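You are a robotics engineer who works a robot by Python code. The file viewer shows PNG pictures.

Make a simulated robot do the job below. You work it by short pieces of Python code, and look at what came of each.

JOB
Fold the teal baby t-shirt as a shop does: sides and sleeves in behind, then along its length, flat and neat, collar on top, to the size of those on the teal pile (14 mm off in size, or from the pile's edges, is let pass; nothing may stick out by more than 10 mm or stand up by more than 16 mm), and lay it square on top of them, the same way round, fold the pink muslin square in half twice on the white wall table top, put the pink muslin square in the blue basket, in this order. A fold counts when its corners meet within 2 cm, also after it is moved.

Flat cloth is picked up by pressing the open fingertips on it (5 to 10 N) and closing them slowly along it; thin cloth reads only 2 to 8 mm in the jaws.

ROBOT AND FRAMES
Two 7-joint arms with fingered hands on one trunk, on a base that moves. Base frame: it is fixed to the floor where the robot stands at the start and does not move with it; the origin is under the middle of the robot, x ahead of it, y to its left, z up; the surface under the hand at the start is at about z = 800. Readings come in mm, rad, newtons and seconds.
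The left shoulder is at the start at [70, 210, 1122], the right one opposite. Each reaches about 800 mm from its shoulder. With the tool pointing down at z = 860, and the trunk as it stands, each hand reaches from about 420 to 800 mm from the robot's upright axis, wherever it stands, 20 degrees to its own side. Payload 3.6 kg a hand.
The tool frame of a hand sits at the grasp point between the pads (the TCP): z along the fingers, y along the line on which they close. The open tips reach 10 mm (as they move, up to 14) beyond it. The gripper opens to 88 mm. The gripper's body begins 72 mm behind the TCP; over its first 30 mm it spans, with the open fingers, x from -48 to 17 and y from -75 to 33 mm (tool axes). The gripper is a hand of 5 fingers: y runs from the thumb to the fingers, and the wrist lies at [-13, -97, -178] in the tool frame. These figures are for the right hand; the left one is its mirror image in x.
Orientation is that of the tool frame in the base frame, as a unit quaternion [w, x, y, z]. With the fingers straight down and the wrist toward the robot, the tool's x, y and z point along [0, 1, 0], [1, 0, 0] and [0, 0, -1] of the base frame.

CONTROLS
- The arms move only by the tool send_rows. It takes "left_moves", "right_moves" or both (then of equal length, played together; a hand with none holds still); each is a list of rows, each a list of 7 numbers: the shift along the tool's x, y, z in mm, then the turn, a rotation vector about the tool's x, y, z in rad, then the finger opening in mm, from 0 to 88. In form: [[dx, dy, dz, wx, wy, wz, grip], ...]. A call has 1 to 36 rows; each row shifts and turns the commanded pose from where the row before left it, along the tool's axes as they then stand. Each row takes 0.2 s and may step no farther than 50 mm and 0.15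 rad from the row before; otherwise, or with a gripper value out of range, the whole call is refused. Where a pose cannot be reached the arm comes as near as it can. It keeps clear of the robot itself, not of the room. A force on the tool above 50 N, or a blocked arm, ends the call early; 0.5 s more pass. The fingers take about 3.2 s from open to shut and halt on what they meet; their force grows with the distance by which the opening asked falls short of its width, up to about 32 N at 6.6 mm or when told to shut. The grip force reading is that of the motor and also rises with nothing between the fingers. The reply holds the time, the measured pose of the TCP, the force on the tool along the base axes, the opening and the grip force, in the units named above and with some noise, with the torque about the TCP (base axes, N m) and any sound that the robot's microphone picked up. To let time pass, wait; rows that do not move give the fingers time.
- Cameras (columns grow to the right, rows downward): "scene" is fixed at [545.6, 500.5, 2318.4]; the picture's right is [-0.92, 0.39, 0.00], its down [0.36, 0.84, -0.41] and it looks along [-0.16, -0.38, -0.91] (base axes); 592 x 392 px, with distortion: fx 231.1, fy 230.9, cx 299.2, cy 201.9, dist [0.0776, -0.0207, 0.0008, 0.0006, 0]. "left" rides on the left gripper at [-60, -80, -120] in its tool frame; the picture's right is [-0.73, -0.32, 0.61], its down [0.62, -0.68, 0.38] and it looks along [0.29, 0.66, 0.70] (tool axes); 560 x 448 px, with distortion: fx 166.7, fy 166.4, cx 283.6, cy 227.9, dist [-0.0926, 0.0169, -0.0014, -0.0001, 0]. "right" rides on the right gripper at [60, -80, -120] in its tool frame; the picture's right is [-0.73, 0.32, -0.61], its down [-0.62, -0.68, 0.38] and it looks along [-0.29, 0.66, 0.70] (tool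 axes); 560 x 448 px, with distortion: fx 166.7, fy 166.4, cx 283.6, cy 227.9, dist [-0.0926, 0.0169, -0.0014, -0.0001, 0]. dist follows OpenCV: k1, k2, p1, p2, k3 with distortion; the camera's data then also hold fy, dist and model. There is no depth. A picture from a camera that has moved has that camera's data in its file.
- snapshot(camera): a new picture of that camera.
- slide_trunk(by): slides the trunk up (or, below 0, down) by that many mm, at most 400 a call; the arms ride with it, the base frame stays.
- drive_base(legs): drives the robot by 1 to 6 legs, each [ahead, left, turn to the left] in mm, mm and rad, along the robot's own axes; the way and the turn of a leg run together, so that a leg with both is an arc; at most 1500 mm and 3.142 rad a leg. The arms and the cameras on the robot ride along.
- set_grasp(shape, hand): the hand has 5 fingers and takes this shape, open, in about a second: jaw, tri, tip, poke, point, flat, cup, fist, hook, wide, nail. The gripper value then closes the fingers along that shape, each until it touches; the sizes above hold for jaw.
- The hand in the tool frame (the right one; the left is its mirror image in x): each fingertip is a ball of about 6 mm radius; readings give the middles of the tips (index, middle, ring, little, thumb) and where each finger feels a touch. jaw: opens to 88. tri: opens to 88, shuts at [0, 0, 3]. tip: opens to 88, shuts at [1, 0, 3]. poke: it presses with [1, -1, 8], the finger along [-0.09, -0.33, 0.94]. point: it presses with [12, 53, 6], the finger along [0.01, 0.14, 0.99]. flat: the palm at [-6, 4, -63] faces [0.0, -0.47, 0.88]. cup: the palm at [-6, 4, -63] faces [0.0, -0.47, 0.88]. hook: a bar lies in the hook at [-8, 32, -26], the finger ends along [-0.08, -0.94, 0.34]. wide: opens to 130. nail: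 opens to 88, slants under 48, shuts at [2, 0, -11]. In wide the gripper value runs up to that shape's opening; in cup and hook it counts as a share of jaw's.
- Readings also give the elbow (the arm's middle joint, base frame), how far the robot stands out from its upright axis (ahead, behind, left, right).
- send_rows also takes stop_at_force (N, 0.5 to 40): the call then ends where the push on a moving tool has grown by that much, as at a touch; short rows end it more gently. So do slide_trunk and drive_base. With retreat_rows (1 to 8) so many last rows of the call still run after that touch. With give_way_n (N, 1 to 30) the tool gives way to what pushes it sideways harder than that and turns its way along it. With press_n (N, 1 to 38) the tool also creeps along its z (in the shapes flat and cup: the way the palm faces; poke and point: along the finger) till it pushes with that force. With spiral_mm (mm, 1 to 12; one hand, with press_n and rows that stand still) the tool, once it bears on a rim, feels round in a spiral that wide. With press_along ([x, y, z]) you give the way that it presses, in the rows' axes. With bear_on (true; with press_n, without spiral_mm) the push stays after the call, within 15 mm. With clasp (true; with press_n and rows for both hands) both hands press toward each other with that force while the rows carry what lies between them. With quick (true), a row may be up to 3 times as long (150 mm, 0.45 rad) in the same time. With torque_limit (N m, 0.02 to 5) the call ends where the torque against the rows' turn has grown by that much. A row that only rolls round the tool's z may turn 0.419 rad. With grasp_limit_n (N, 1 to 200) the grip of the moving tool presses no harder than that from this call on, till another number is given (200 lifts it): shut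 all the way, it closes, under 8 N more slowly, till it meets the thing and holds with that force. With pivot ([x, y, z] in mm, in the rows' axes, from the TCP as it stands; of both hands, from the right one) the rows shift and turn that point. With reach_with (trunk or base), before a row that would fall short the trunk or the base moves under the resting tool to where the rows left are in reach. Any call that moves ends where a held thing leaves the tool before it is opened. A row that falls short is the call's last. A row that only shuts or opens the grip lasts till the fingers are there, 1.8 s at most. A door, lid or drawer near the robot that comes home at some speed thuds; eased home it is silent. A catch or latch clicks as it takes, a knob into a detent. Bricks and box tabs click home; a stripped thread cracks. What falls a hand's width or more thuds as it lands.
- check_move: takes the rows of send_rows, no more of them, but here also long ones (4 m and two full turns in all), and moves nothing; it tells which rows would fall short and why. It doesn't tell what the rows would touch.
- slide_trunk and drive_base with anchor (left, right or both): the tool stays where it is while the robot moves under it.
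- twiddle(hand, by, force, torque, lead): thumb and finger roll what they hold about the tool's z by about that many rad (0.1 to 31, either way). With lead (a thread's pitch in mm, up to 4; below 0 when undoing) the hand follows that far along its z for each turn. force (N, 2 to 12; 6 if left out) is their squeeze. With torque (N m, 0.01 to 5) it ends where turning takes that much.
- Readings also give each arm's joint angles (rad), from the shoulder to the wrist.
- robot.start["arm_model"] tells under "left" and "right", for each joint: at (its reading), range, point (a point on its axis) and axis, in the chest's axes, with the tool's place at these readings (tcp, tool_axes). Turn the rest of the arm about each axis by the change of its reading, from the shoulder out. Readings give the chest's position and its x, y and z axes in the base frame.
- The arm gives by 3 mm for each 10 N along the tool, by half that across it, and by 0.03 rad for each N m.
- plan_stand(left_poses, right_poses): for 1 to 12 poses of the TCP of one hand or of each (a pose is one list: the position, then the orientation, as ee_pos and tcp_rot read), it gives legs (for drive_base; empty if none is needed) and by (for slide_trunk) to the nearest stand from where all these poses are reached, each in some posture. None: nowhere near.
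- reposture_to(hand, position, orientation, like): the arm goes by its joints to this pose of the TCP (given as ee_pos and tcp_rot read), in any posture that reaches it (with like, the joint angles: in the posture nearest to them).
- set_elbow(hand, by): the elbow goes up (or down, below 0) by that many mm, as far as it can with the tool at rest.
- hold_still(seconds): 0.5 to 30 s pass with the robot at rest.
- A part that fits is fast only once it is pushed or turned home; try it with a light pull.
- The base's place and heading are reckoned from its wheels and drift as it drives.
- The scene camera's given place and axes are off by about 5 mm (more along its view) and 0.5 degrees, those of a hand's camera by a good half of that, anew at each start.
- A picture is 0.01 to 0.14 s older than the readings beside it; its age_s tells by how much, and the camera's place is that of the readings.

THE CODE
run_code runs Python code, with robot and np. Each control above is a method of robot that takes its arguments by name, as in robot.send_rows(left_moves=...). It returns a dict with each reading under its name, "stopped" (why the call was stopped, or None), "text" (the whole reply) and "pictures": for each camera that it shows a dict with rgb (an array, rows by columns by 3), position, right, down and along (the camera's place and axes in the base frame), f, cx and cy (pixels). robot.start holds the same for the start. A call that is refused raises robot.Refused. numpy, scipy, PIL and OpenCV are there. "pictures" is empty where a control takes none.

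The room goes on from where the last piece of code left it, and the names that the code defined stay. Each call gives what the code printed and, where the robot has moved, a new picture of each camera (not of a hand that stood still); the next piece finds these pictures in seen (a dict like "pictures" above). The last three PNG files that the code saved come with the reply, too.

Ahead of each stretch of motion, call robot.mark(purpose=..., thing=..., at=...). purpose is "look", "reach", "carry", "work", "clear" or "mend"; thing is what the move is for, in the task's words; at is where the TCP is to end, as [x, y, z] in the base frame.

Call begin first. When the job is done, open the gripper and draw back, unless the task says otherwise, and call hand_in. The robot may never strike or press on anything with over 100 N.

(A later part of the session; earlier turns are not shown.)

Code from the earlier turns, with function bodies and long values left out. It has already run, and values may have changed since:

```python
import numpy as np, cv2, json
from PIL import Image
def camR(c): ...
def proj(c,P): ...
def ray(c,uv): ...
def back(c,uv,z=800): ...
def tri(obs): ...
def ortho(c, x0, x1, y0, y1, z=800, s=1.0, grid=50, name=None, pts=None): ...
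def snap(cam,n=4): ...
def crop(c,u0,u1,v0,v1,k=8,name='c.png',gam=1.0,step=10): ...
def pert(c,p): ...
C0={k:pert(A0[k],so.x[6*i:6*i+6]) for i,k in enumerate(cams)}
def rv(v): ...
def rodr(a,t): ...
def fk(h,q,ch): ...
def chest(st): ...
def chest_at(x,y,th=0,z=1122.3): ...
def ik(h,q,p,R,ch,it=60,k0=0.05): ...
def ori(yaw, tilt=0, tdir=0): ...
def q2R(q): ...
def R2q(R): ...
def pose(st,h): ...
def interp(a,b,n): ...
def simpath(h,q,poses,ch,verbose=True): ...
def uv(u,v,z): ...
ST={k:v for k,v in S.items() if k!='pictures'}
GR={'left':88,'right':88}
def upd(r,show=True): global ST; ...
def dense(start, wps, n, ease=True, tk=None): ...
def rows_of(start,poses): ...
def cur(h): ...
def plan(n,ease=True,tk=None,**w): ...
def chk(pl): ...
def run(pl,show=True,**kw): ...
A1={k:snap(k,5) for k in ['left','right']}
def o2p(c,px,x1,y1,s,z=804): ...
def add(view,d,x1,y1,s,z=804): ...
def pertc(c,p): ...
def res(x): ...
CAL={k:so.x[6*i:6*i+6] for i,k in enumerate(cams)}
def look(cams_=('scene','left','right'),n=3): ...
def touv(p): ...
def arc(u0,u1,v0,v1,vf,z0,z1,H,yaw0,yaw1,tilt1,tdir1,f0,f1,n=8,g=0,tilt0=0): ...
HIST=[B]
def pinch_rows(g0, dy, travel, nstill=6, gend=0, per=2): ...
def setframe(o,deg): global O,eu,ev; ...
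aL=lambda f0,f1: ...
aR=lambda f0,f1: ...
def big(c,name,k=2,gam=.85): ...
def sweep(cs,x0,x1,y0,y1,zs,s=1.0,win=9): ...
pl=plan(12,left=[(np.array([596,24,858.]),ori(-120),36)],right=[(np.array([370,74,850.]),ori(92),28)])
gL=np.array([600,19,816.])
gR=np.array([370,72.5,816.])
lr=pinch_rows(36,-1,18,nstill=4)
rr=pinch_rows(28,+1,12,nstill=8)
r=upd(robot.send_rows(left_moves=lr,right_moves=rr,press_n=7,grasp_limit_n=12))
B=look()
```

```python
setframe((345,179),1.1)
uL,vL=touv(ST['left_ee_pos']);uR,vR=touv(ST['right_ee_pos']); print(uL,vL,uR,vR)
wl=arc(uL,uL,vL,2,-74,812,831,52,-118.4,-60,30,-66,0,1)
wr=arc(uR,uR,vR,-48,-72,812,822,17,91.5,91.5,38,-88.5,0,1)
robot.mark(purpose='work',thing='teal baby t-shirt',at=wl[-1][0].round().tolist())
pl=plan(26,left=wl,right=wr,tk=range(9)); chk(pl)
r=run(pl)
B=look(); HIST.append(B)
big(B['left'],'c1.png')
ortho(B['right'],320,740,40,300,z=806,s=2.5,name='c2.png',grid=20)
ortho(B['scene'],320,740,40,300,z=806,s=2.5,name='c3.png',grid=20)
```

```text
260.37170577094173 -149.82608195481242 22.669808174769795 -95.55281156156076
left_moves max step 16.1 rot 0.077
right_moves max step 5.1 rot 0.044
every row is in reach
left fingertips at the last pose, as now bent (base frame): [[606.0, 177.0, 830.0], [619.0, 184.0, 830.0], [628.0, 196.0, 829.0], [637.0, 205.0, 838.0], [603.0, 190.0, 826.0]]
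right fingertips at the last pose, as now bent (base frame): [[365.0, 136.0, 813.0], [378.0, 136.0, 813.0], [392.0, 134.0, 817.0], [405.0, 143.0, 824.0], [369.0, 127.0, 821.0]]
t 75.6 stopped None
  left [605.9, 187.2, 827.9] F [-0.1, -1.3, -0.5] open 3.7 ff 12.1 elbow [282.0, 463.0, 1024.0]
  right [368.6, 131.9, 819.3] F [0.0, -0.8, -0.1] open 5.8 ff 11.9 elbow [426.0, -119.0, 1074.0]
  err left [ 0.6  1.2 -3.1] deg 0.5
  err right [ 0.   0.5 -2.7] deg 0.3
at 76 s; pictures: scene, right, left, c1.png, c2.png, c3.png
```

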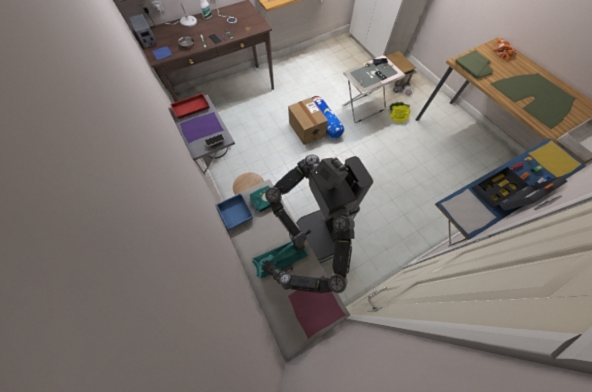

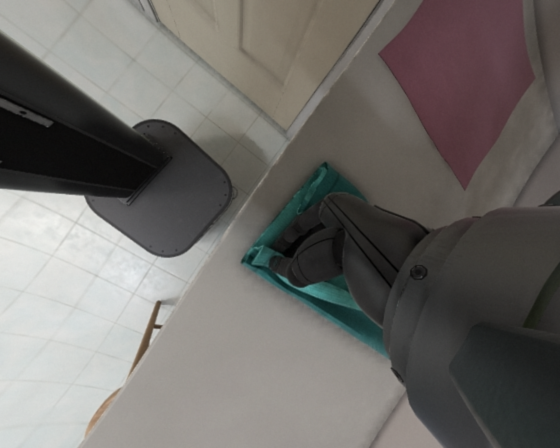

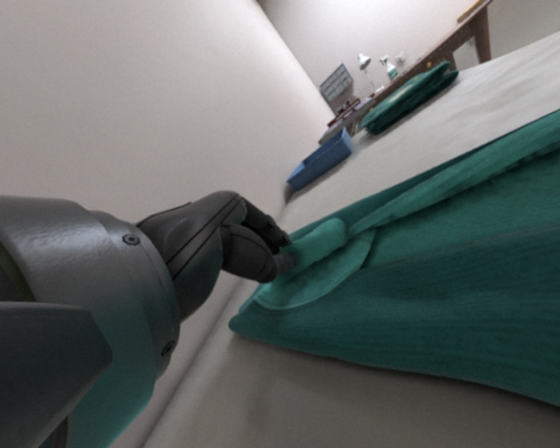

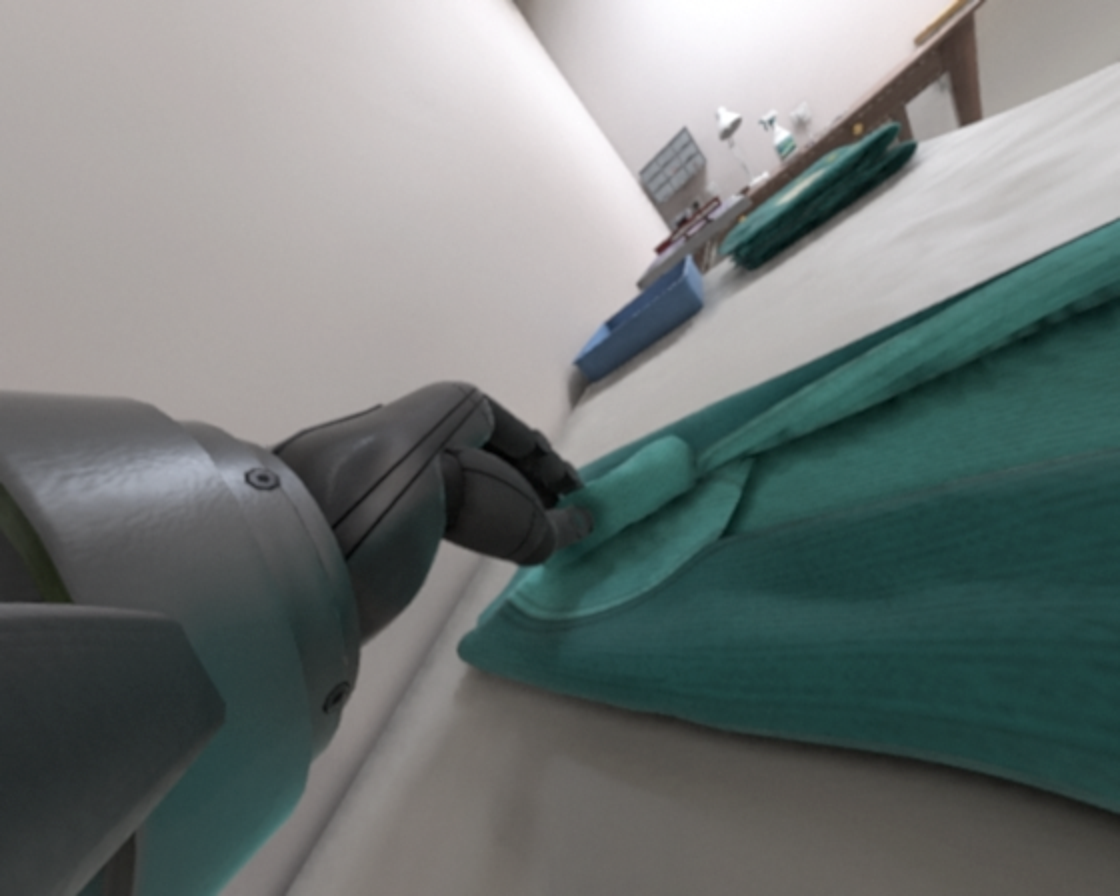

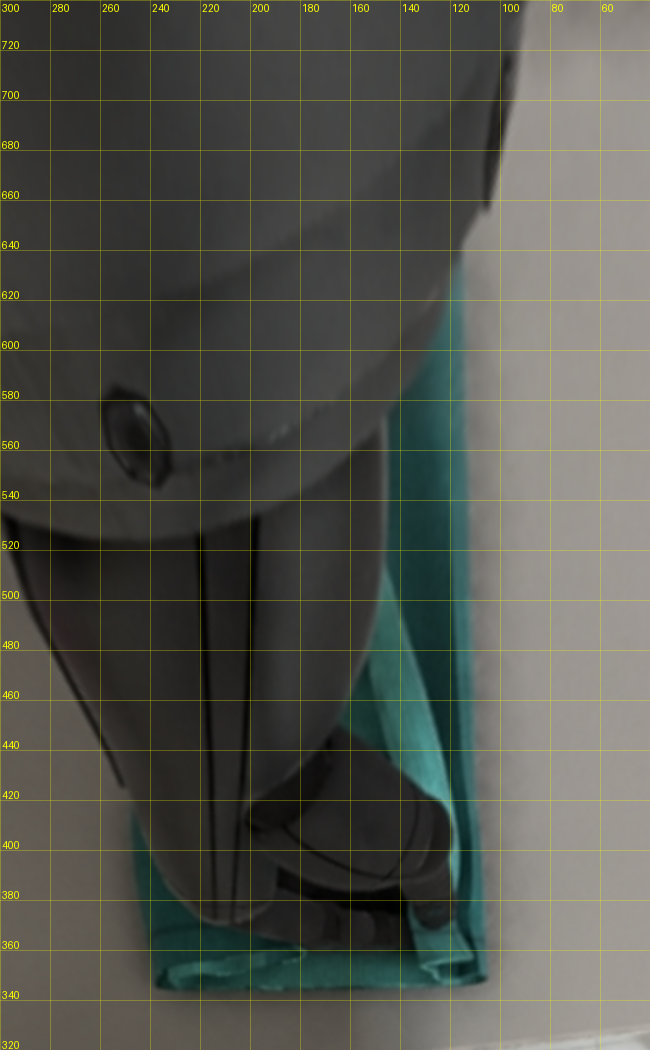

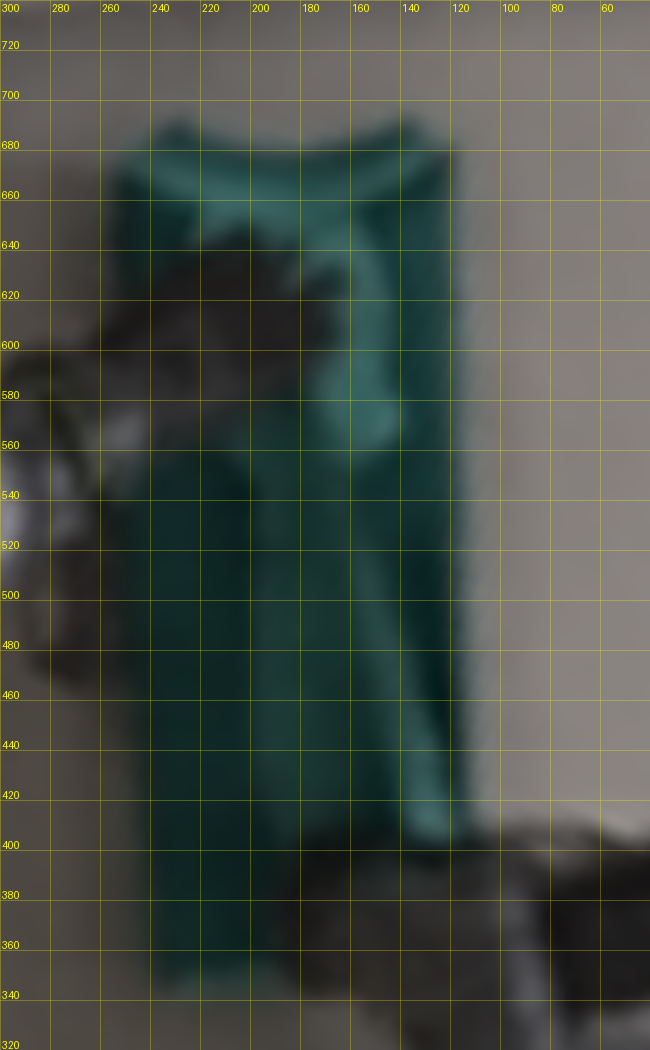

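```python
V=lambda *a: np.array(a,float)
wl=[(V(606,182,830),ori(-60,30,-66),10),(V(604,184,831),ori(-62,20,-66),22),(V(598,197,831),ori(-66,0,-66),24),(V(588,228,829),ori(-70,8,110),24),(V(577,262,828),ori(-70,8,110),24),(V(556,280,870),ori(-70),24)]
wr=[(V(368.6,131,821),ori(91.5,38,-88.5),10),(V(369,134,824),ori(91.5,25,-88.5),22),(V(370,141,824.5),ori(91.5),22),(V(372,159,827.5),ori(91.5,15,91.5),22),(V(374,177,827.5),ori(91.5,15,91.5),22),(V(372,172,868),ori(91.5,6,91.5),22)]
robot.mark(purpose='work',thing='teal baby t-shirt',at=[577,262,828])
pl=plan(30,left=wl,right=wr,tk=[0,.8,1.8,3,4,5,6],ease=False); chk(pl)
r=run(pl)
B=look(); HIST.append(B)
ortho(B['left'],320,740,40,300,z=810,s=2.5,name='c1.png',grid=20)
ortho(B['right'],320,740,40,300,z=806,s=2.5,name='c2.png',grid=20)
ortho(B['scene'],320,740,40,300,z=806,s=2.5,name='c3.png',grid=20)
```

```text
left_moves max step 13.7 rot 0.059
right_moves max step 12.3 rot 0.073
every row is in reach
left fingertips at the last pose, as now bent (base frame): [[554.0, 271.0, 866.0], [567.0, 276.0, 867.0], [580.0, 286.0, 870.0], [591.0, 289.0, 880.0], [554.0, 284.0, 869.0]]
right fingertips at the last pose, as now bent (base frame): [[368.0, 180.0, 865.0], [381.0, 180.0, 866.0], [395.0, 176.0, 867.0], [408.0, 177.0, 878.0], [372.0, 169.0, 866.0]]
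t 82.0 stopped None
  left [555.9, 280.2, 870.0] F [-0.1, -1.0, 0.4] open 23.8 ff 0.0 elbow [269.0, 488.0, 1107.0]
  right [372.5, 172.5, 867.6] F [-0.5, 0.1, 0.2] open 21.1 ff 0.0 elbow [428.0, -233.0, 1030.0]
  err left [-0.1  0.2  0. ] deg 0.3
  err right [ 0.5  0.5 -0.4] deg 0.3
at 82 s; pictures: scene, right, left, c1.png, c2.png, c3.png
```

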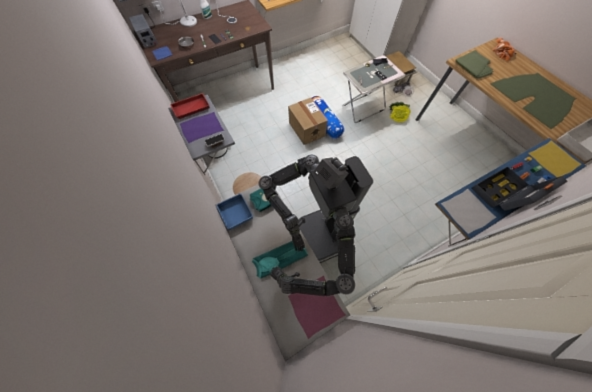

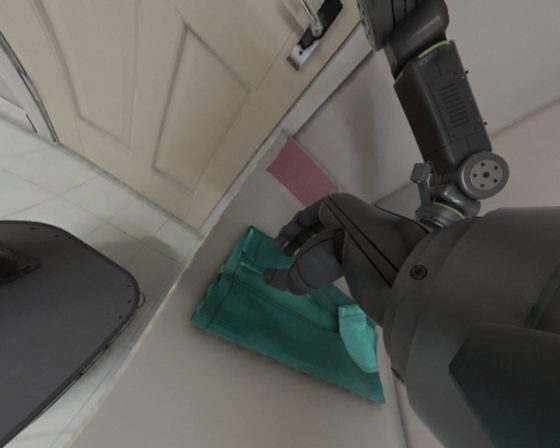

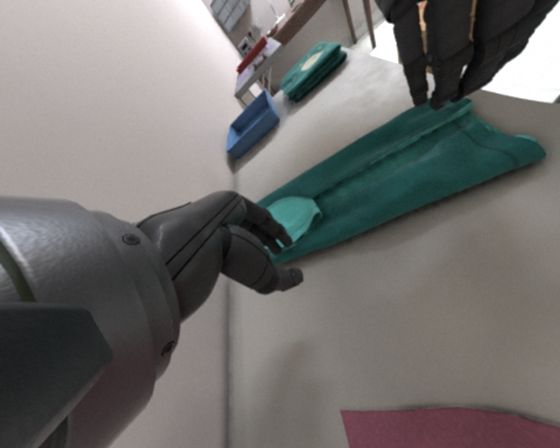

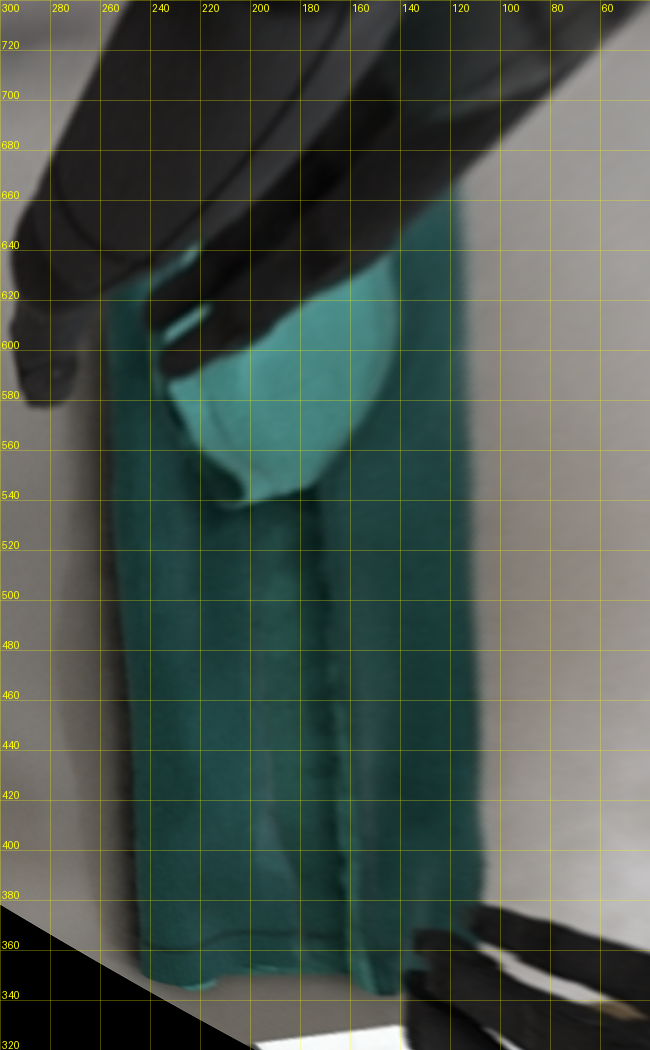

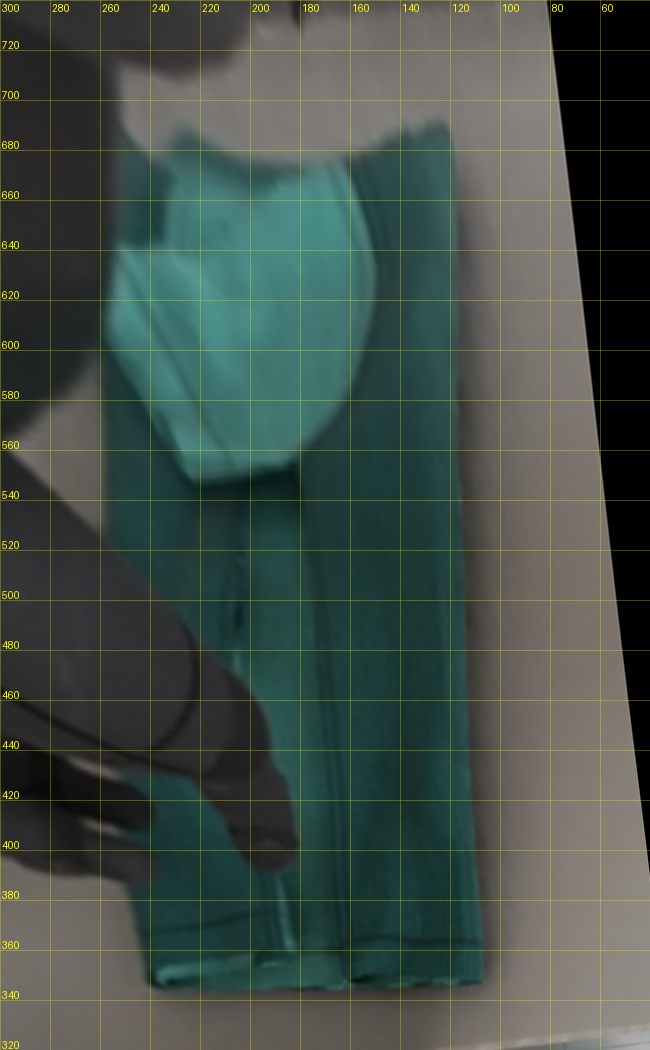

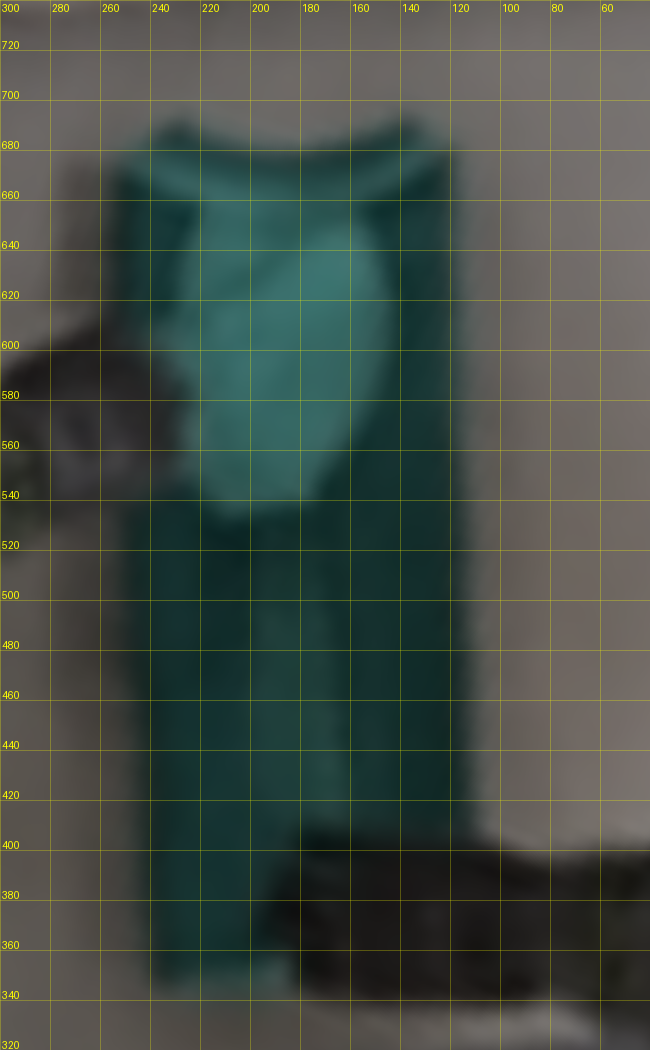

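```python
qL=ST['left_joint angles'];qR=ST['right_joint angles']
def foldpath(side,yaw0,yaw1,t1):
    s=1 if side=='left' else -1
    y=174+s*48
    return [(V(366,y,860),ori(-s*yaw0)),(V(366,y,812),ori(-s*yaw0)),(V(420,y+1,900),ori(-s*yaw0)),(V(515,y+4,950),ori(-s*(yaw0+yaw1)/2,t1/3,180)),(V(610,y+8,905),ori(-s*yaw1,t1*2/3,180)),(V(655,y+10,838),ori(-s*yaw1,t1,180))]
for bx,by,bz in [(66,2,1122),(66,2,1200),(40,40,1180),(0,20,1150)]:
    print('BASE',bx,by,bz); ch=chest_at(bx,by,0,bz)
    simpath('left',qL,foldpath('left',45,45,20),ch); simpath('right',qR,foldpath('right',45,45,20),ch)
for k in range(2):
    L=foldpath('left',45,45,20);R_=foldpath('right',45,45,20)
    if k==1: L=L[:2];R_=R_[:2]
    print(robot.check_move(left_moves=rows_of(cur('left'),[(*p,28) for p in L]),right_moves=rows_of(cur('right'),[(*p,28) for p in R_]))['text'])
print(back(C0['scene'],[(437,203),(469,237),(451,245),(550,139)],740),back(C0['scene'],[(451,245),(326,138),(343,135)],0))
```

```text
BASE 66 2 1122
left [366. 222. 860.] err 100.4 q [1.18, 1.71, -1.65, 2.49, 0.98, -0.68, 0.32] marg 0.02 elbow [ 128.  521. 1126.]
left [366. 222. 812.] err 41.7 q [1.05, 1.6, -1.73, 2.49, 0.69, -0.6, 0.47] marg 0.02 elbow [ 155.  521. 1109.]
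left [420. 223. 900.] err 43.9 q [1.19, 1.57, -1.39, 2.49, 1.27, -0.82, 0.23] marg 0.02 elbow [ 171.  520. 1117.]
left [515. 226. 950.] err 0.0 q [1.35, 1.26, -1.28, 2.1, 1.6, -1.1, 0.06] marg 0.31 elbow [ 259.  497. 1105.]
left [610. 230. 905.] err 0.0 q [1.38, 0.96, -1.4, 1.58, 1.71, -1.14, -0.18] marg 0.27 elbow [ 337.  449. 1091.]
left [655. 232. 838.] err 0.0 q [1.32, 0.73, -1.46, 1.13, 1.81, -1.17, -0.41] marg 0.25 elbow [ 383.  395. 1066.]
right [366. 126. 860.] err 0.0 q [1.49, 0.08, -1.83, 2.23, 0.69, -1.34, 1.52] marg 0.07 elbow [ 447. -203. 1089.]
right [366. 126. 812.] err 0.0 q [1.43, 0.06, -1.96, 2.16, 0.56, -1.28, 1.57] marg 0.14 elbow [ 444. -198. 1067.]
right [420. 127. 900.] err 0.0 q [1.71, 0.13, -1.83, 2.13, 0.89, -1.13, 1.45] marg 0.29 elbow [ 447. -218. 1158.]
right [515. 130. 950.] err 0.0 q [1.77, 0.18, -1.74, 1.77, 1.34, -0.97, 0.95] marg 0.44 elbow [ 443. -235. 1177.]
right [610. 134. 905.] err 0.0 q [1.56, 0.06, -1.67, 1.21, 1.55, -0.98, 0.44] marg 0.44 elbow [ 449. -197. 1117.]
right [655. 136. 838.] err 0.0 q [1.38, -0.2, -1.55, 0.55, 1.68, -1.05, -0.03] marg 0.20 elbow [ 431. -119. 1066.]
BASE 66 2 1200
left [366. 222. 860.] err 0.0 q [0.94, 1.54, -1.72, 2.49, 0.53, -0.55, 0.57] marg 0.03 elbow [ 170.  519. 1175.]
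left [366. 222. 812.] err 0.0 q [0.81, 1.44, -1.72, 2.36, 0.31, -0.49, 0.71] marg 0.15 elbow [ 188.  514. 1150.]
left [420. 223. 900.] err 0.0 q [0.99, 1.49, -1.5, 2.42, 0.94, -0.65, 0.33] marg 0.09 elbow [ 187.  517. 1173.]
left [515. 226. 950.] err 0.0 q [1.17, 1.25, -1.34, 2.08, 1.45, -0.93, 0.04] marg 0.44 elbow [ 257.  496. 1159.]
left [610. 230. 905.] err 0.0 q [1.19, 0.93, -1.37, 1.51, 1.63, -1.02, -0.24] marg 0.39 elbow [ 336.  441. 1130.]
left [655. 232. 838.] err 0.0 q [1.15, 0.64, -1.37, 0.97, 1.75, -1.1, -0.53] marg 0.32 elbow [ 384.  373. 1100.]
right [366. 126. 860.] err 0.0 q [1.1, 0.15, -1.81, 2.11, 0.4, -1.37, 1.31] marg 0.04 elbow [ 412. -224. 1055.]
right [366. 126. 812.] err 0.0 q [1.02, 0.15, -1.88, 2.01, 0.29, -1.28, 1.31] marg 0.14 elbow [ 398. -226. 1032.]
right [420. 127. 900.] err 0.0 q [1.3, 0.17, -1.77, 2.05, 0.61, -1.24, 1.27] marg 0.17 elbow [ 436. -231. 1114.]
right [515. 130. 950.] err 0.0 q [1.49, 0.19, -1.69, 1.74, 1.07, -1.02, 0.94] marg 0.40 elbow [ 446. -236. 1172.]
right [610. 134. 905.] err 0.0 q [1.37, 0.04, -1.62, 1.14, 1.38, -0.93, 0.4] marg 0.44 elbow [ 442. -190. 1136.]
right [655. 136. 838.] err 13.4 q [1.22, -0.31, -1.45, 0.28, 1.59, -0.97, -0.23] marg 0.09 elbow [ 408.  -87. 1106.]
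BASE 40 40 1180
left [366. 222. 860.] err 5.5 q [1.01, 1.39, -1.65, 2.49, 0.61, -0.72, 0.63] marg 0.02 elbow [ 185.  548. 1134.]
left [366. 222. 812.] err 0.0 q [0.87, 1.32, -1.66, 2.39, 0.43, -0.65, 0.7] marg 0.13 elbow [ 194.  541. 1111.]
left [420. 223. 900.] err 0.0 q [1.08, 1.33, -1.47, 2.4, 0.95, -0.8, 0.44] marg 0.11 elbow [ 206.  542. 1136.]
left [515. 226. 950.] err 0.0 q [1.28, 1.11, -1.38, 2.02, 1.44, -1.0, 0.14] marg 0.42 elbow [ 272.  513. 1140.]
left [610. 230. 905.] err 0.0 q [1.29, 0.8, -1.42, 1.43, 1.63, -1.05, -0.19] marg 0.37 elbow [ 340.  452. 1120.]
left [655. 232. 838.] err 0.0 q [1.23, 0.51, -1.41, 0.84, 1.76, -1.12, -0.51] marg 0.29 elbow [ 382.  375. 1090.]
right [366. 126. 860.] err 0.0 q [1.17, 0.3, -1.77, 2.2, 0.47, -1.32, 1.25] marg 0.10 elbow [ 390. -231. 1056.]
right [366. 126. 812.] err 0.0 q [1.08, 0.3, -1.84, 2.11, 0.35, -1.23, 1.25] marg 0.18 elbow [ 378. -232. 1032.]
right [420. 127. 900.] err 0.0 q [1.36, 0.31, -1.74, 2.12, 0.68, -1.19, 1.19] marg 0.23 elbow [ 408. -237. 1114.]
right [515. 130. 950.] err 0.0 q [1.53, 0.3, -1.67, 1.76, 1.17, -1.0, 0.82] marg 0.42 elbow [ 416. -232. 1165.]
right [610. 134. 905.] err 0.0 q [1.4, 0.11, -1.6, 1.13, 1.47, -0.95, 0.28] marg 0.46 elbow [ 418. -175. 1128.]
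right [655. 136. 838.] err 11.9 q [1.27, -0.22, -1.45, 0.33, 1.64, -1.02, -0.27] marg 0.18 elbow [ 395.  -73. 1096.]
BASE 0 20 1150
left [366. 222. 860.] err 0.0 q [1.2, 1.41, -1.66, 2.42, 0.93, -0.71, 0.41] marg 0.10 elbow [ 146.  530. 1121.]
left [366. 222. 812.] err 0.0 q [1.06, 1.35, -1.67, 2.33, 0.75, -0.62, 0.48] marg 0.18 elbow [ 156.  524. 1102.]
left [420. 223. 900.] err 0.0 q [1.23, 1.32, -1.47, 2.28, 1.21, -0.82, 0.25] marg 0.23 elbow [ 173.  522. 1119.]
left [515. 226. 950.] err 0.0 q [1.39, 1.06, -1.4, 1.84, 1.58, -1.05, -0.01] marg 0.37 elbow [ 247.  485. 1125.]
left [610. 230. 905.] err 0.0 q [1.38, 0.72, -1.44, 1.2, 1.75, -1.12, -0.34] marg 0.29 elbow [ 320.  412. 1108.]
left [655. 232. 838.] err 2.6 q [1.34, 0.23, -1.37, 0.2, 1.84, -1.28, -0.84] marg 0.13 elbow [ 373.  273. 1086.]
right [366. 126. 860.] err 0.0 q [1.29, 0.25, -1.72, 2.09, 0.63, -1.25, 1.2] marg 0.17 elbow [ 366. -237. 1061.]
right [366. 126. 812.] err 0.0 q [1.21, 0.24, -1.8, 2.02, 0.51, -1.17, 1.22] marg 0.24 elbow [ 358. -236. 1037.]
right [420. 127. 900.] err 0.0 q [1.47, 0.26, -1.71, 1.97, 0.84, -1.11, 1.11] marg 0.30 elbow [ 377. -240. 1115.]
right [515. 130. 950.] err 0.0 q [1.58, 0.21, -1.64, 1.54, 1.32, -1.0, 0.67] marg 0.42 elbow [ 381. -223. 1152.]
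right [610. 134. 905.] err 0.0 q [1.44, -0.07, -1.53, 0.76, 1.58, -1.02, 0.06] marg 0.33 elbow [ 376. -139. 1112.]
right [655. 136. 838.] err 50.6 q [1.31, -0.22, -1.45, 0.36, 1.64, -1.03, -0.22] marg 0.18 elbow [ 359.  -94. 1079.]
left hand would fall short: row 1, 2, 3 (row 1: joint 4 at its end (1 is at the shoulder); short by 29.0 mm and 0.07 rad; another posture of the arm reaches the last pose; with reach_with the robot looks for a place from which the rows are in reach)
left fingertips at the last pose, as now bent (base frame): [[663.0, 216.0, 832.0], [672.0, 226.0, 829.0], [683.0, 235.0, 828.0], [695.0, 244.0, 834.0], [642.0, 245.0, 841.0]]
right fingertips at the last pose, as now bent (base frame): [[662.0, 151.0, 832.0], [672.0, 141.0, 828.0], [682.0, 132.0, 827.0], [695.0, 124.0, 834.0], [642.0, 124.0, 839.0]]
left hand would fall short: row 1, 2 (row 1: joint 4 at its end (1 is at the shoulder); short by 29.0 mm and 0.07 rad; the last pose is in reach with the trunk moved by 50.0 mm; with reach_with the robot looks for a place from which the rows are in reach)
left fingertips at the last pose, as now bent (base frame): [[376.0, 206.0, 808.0], [385.0, 216.0, 808.0], [395.0, 226.0, 811.0], [405.0, 234.0, 821.0], [353.0, 235.0, 809.0]]
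right fingertips at the last pose, as now bent (base frame): [[374.0, 141.0, 809.0], [385.0, 131.0, 809.0], [395.0, 122.0, 811.0], [405.0, 114.0, 822.0], [354.0, 114.0, 809.0]]
[[ -701.    238.9   740. ]
 [ -738.8   532.2   740. ]
 [ -591.4   533.2   740. ]
 [-1883.8   101.1   740. ]] [[-1123.2   548.8     0. ]
 [ -560.3 -1153.4     0. ]
 [ -779.3 -1114.      0. ]]
at 82 s; pictures: scene
```

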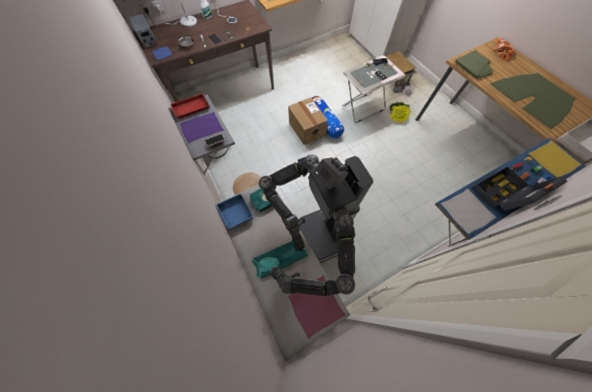

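```python
print(len(HIST))
for i,B_ in enumerate(HIST): print(i,B_['left']['position'].round(),B_['right']['position'].round())
crop(HIST[5]['left'],0,150,0,130,8,'c1.png',0.55)
crop(HIST[11]['left'],345,475,45,150,9,'c2.png',0.55)
I=Image.new('RGB',(1500,750))
for k,(i,u0,v0) in enumerate([(2,220,10),(12,260,0)]):
    crop(HIST[i]['right'],u0,u0+120,v0,v0+120,6,'t.png',0.8); I.paste(Image.open('t.png'),(750*k,0))
I.save('c3.png')
```

```text
13
0 [ 515.  296. 1018.] [312. 135. 930.]
1 [498. 369. 929.] [312. 134. 930.]
2 [529. 267. 994.] [300. 119. 916.]
3 [529. 267. 994.] [310. 211. 978.]
4 [529. 267. 994.] [312. 203. 934.]
5 [550. 213. 975.] [313.  95. 875.]
6 [ 573.  199. 1024.] [312.  59. 981.]
7 [531. 321. 981.] [312.  59. 981.]
8 [533. 209. 985.] [312.  59. 981.]
9 [588. 124. 977.] [314.  -7. 969.]
10 [598. 134. 930.] [313.   3. 930.]
11 [495. 273. 894.] [309. 142. 963.]
12 [474. 338. 989.] [315.  81. 978.]
at 82 s; pictures: c2.png, t.png, c3.png
```

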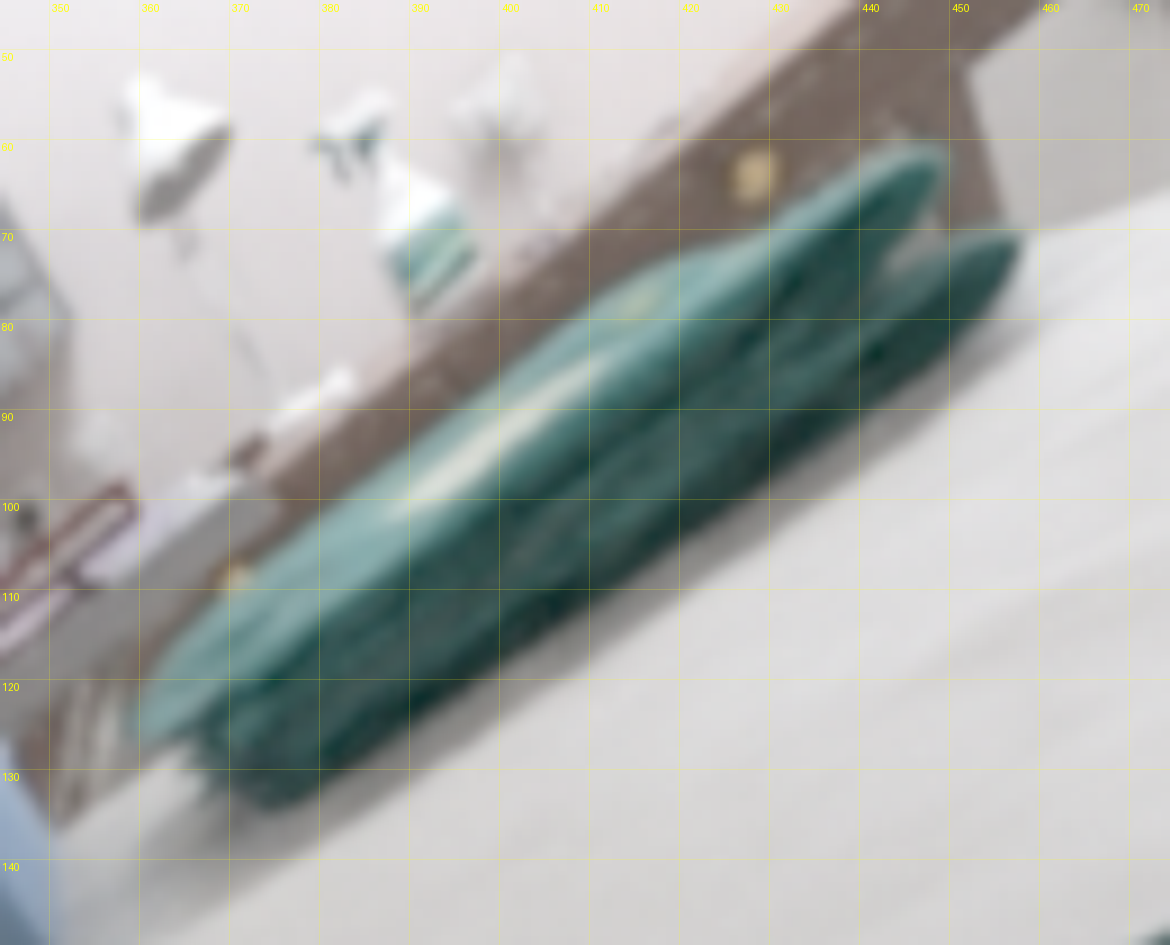

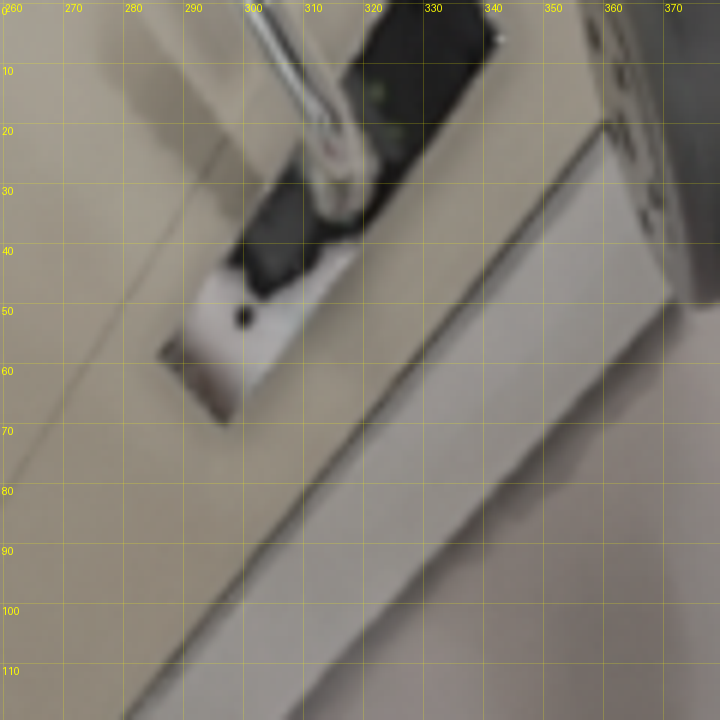

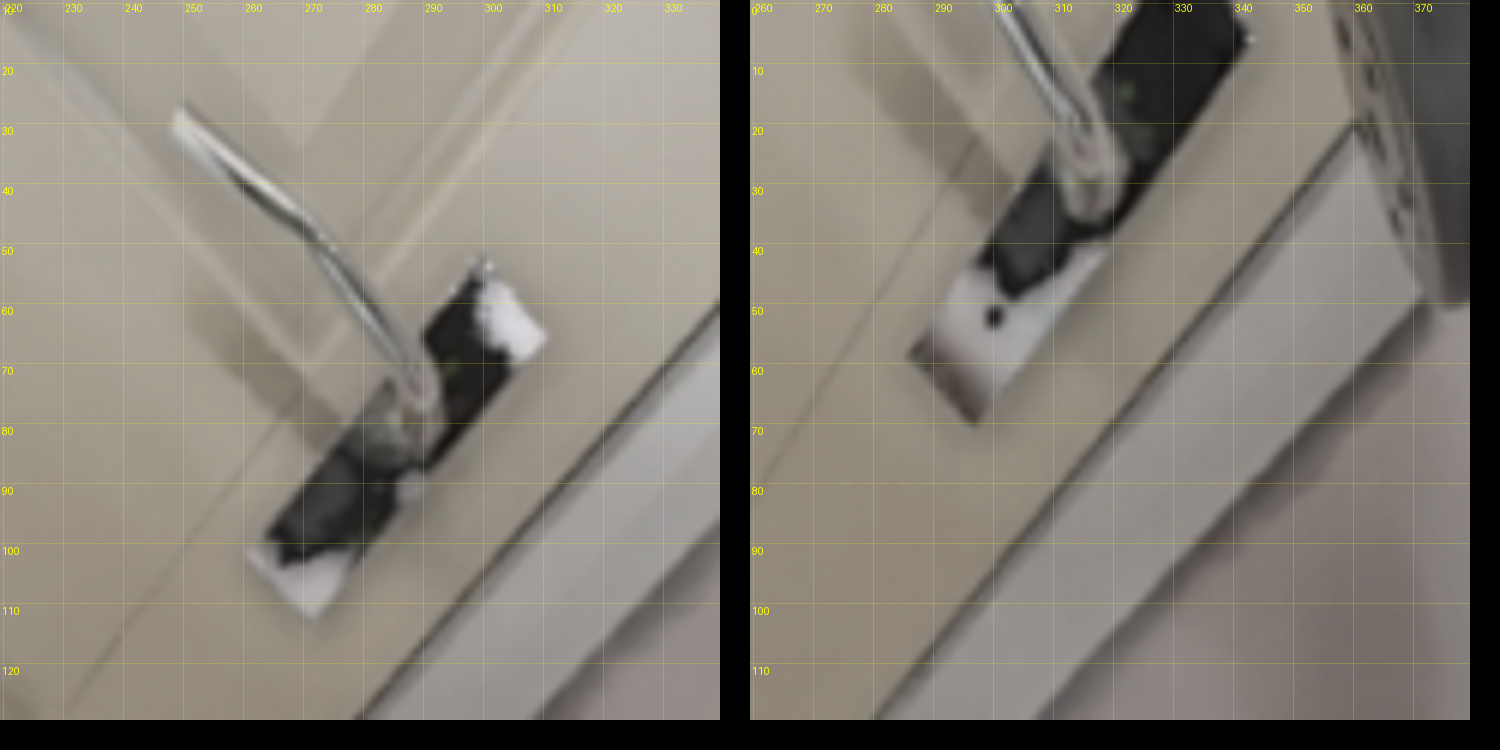

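```python
sc=HIST[12]['scene']
print('tip',tri([(HIST[2]['right'],np.array((248.5,30))),(sc,np.array((386,287.3)))]))
print('bend',tri([(HIST[2]['right'],np.array((288,74))),(sc,np.array((369.5,299)))]))
print('base',tri([(HIST[2]['right'],np.array((288,84))),(sc,np.array((375,307)))]))
r1=pertc(A1['right'],CAL['right'])
crop(r1,235,335,305,420,9,'c1.png',0.55)
crop(HIST[2]['left'],135,225,0,105,10,'c2.png',0.55)
ortho(sc,350,620,-380,-130,z=828,s=4,name='c3.png',grid=20)
```

```text
tip (array([  60.6,  584.5, 1014.6]), [array([-0.2, -0.4]), array([-0.1,  0.1])])
bend (array([ 172.2,  600.8, 1018.2]), [array([-0.5, -1. ]), array([-0.3,  0.3])])
base (array([ 170.1,  644.6, 1013.4]), [array([-1.6, -3.3]), array([-1.2,  1.1])])
at 82 s; pictures: c1.png, c2.png, c3.png
```

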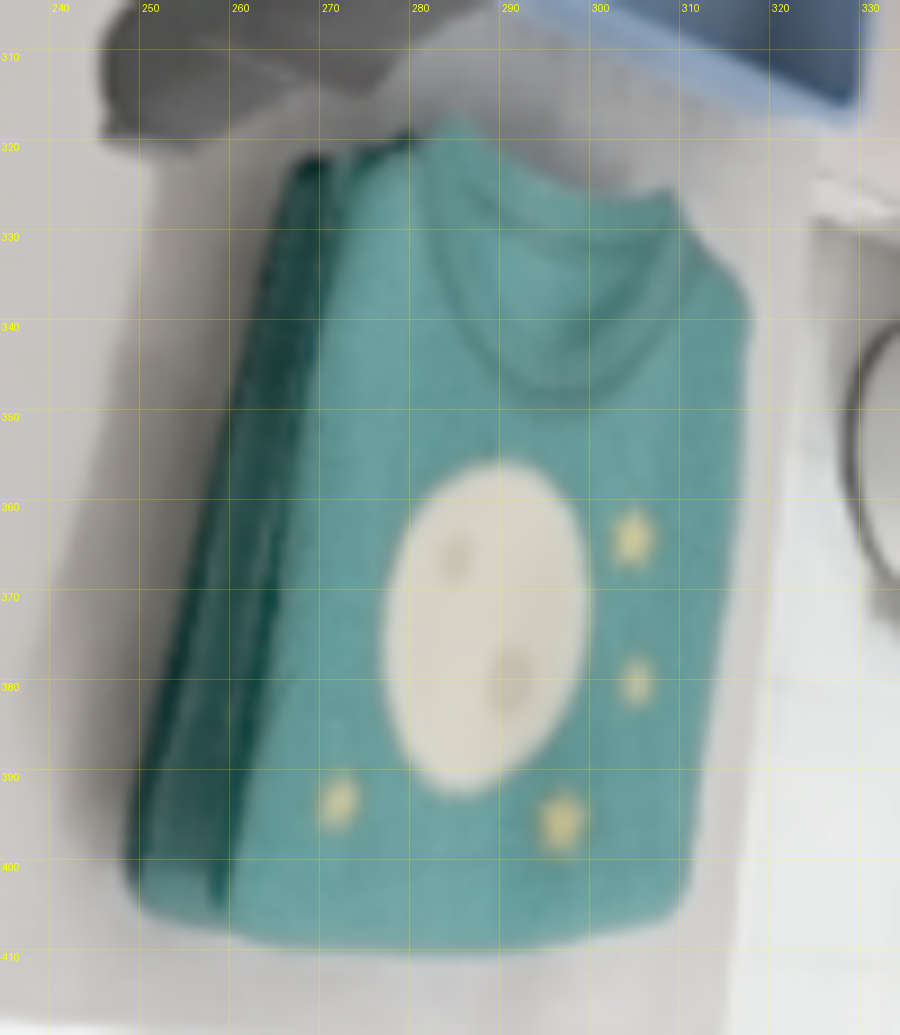

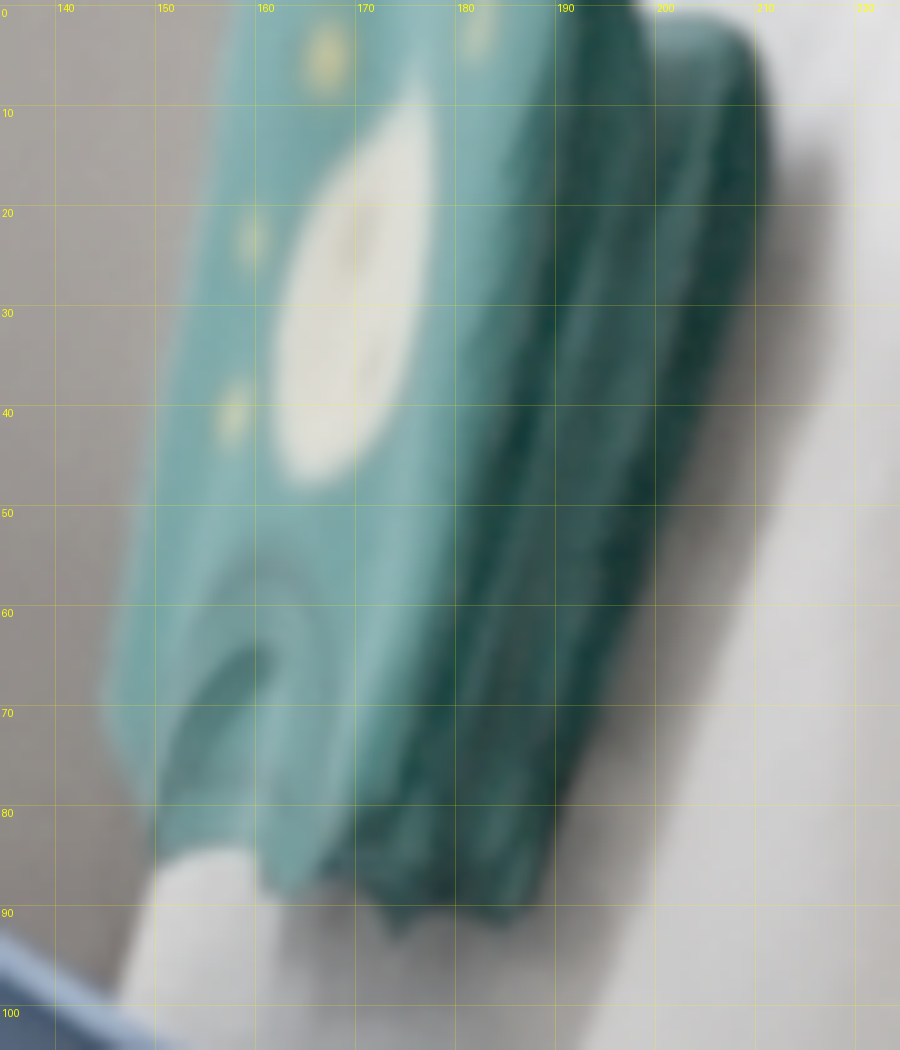

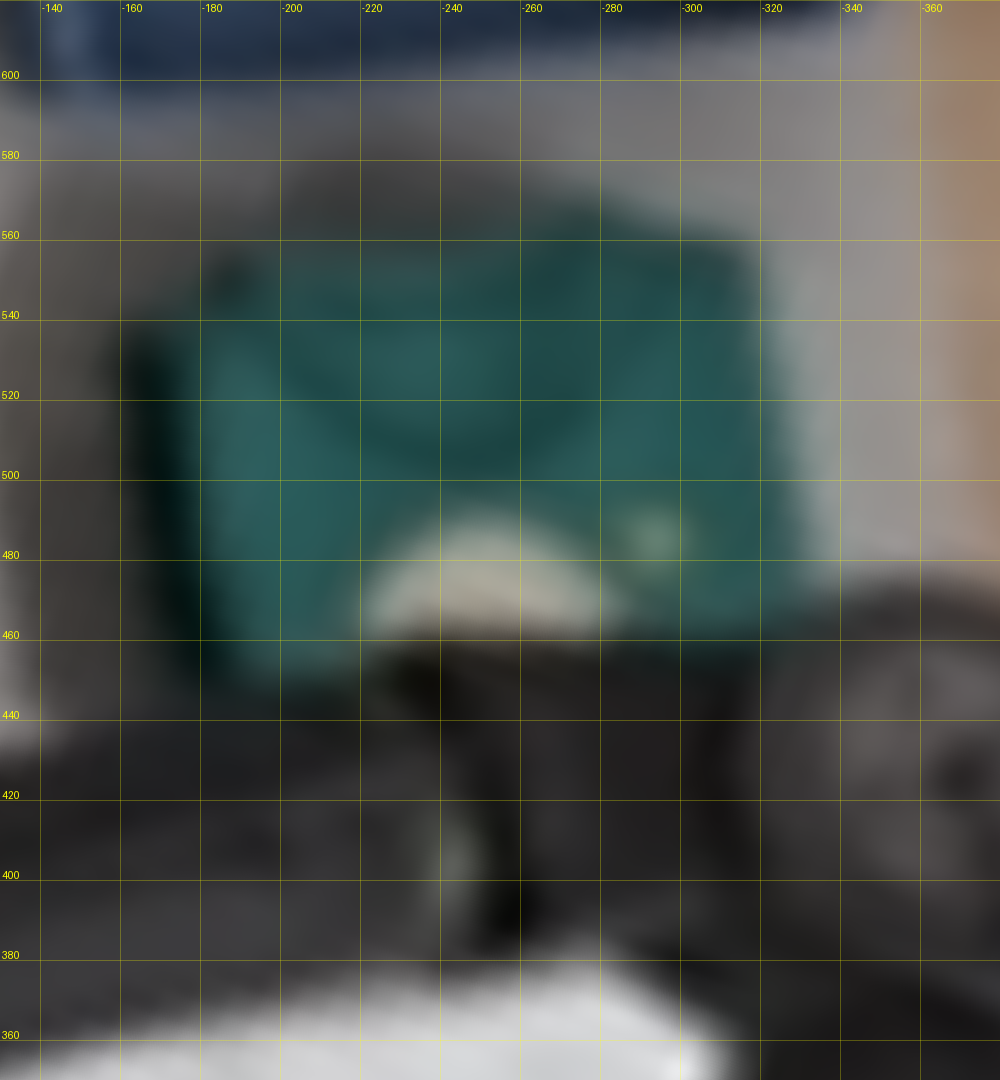

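```python
l2=HIST[2]['left']
PILE={}
for n,p,q in [('nL',(285,317),(162,89.5)),('nR',(308.5,325),(149.5,87)),('sR',(317.5,338),(144.3,70)),('s1',(305,364.3),(158,41)),('s2',(305.3,380.3),(159.5,23)),('s3',(297,396),(167,5))]:
    PILE[n],e=tri([(r1,np.array(p)),(l2,np.array(q))]); print(n,PILE[n],e)
print(back(r1,[(285,410.5),(262,409),(309,406)],832))
robot.mark(purpose='reach',thing='teal baby t-shirt hem',at=[366,221,818])
r=upd(robot.slide_trunk(by=60))
pl=plan(14,left=[(V(367,222,848),ori(-45),32)],right=[(V(367,124,848),ori(45),32)])
chk(pl)
```

```text
nL [ 559.8 -191.7  834.6] [array([ 0.3, -0.6]), array([ 0.5, -0.5])]
nR [ 575.2 -276.8  828.9] [array([ 0.4, -0.7]), array([ 0.6, -0.6])]
sR [ 553.  -309.3  837.7] [array([ 0.1, -0.1]), array([ 0.1, -0.1])]
s1 [ 486.3 -288.2  835.4] [array([ 0.2, -0.4]), array([ 0.3, -0.3])]
s2 [ 456.7 -298.4  837.3] [array([ 0.2, -0.4]), array([ 0.3, -0.4])]
s3 [ 424.4 -284.6  836.8] [array([ 0.3, -0.6]), array([ 0.3, -0.6])]
[[ 393.9 -265.2  832. ]
 [ 386.2 -208.4  832. ]
 [ 412.7 -331.8  832. ]]
t 83.3 stopped None
  left [556.4, 280.1, 929.4] F [-0.4, -0.4, 0.0] open 23.8 ff 0.0 elbow [269.0, 488.0, 1167.0]
  right [372.6, 172.5, 927.5] F [0.4, -0.1, 0.7] open 21.1 ff 0.0 elbow [429.0, -232.9, 1093.0]
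left_moves max step 26.4 rot 0.054
right_moves max step 11.5 rot 0.100
every row is in reach
left fingertips at the last pose, as now bent (base frame): [[376.0, 206.0, 845.0], [386.0, 216.0, 845.0], [396.0, 226.0, 848.0], [406.0, 234.0, 858.0], [353.0, 236.0, 846.0]]
right fingertips at the last pose, as now bent (base frame): [[375.0, 139.0, 845.0], [386.0, 129.0, 845.0], [396.0, 120.0, 847.0], [406.0, 112.0, 858.0], [355.0, 112.0, 845.0]]
at 83 s; pictures: scene, right, left
```

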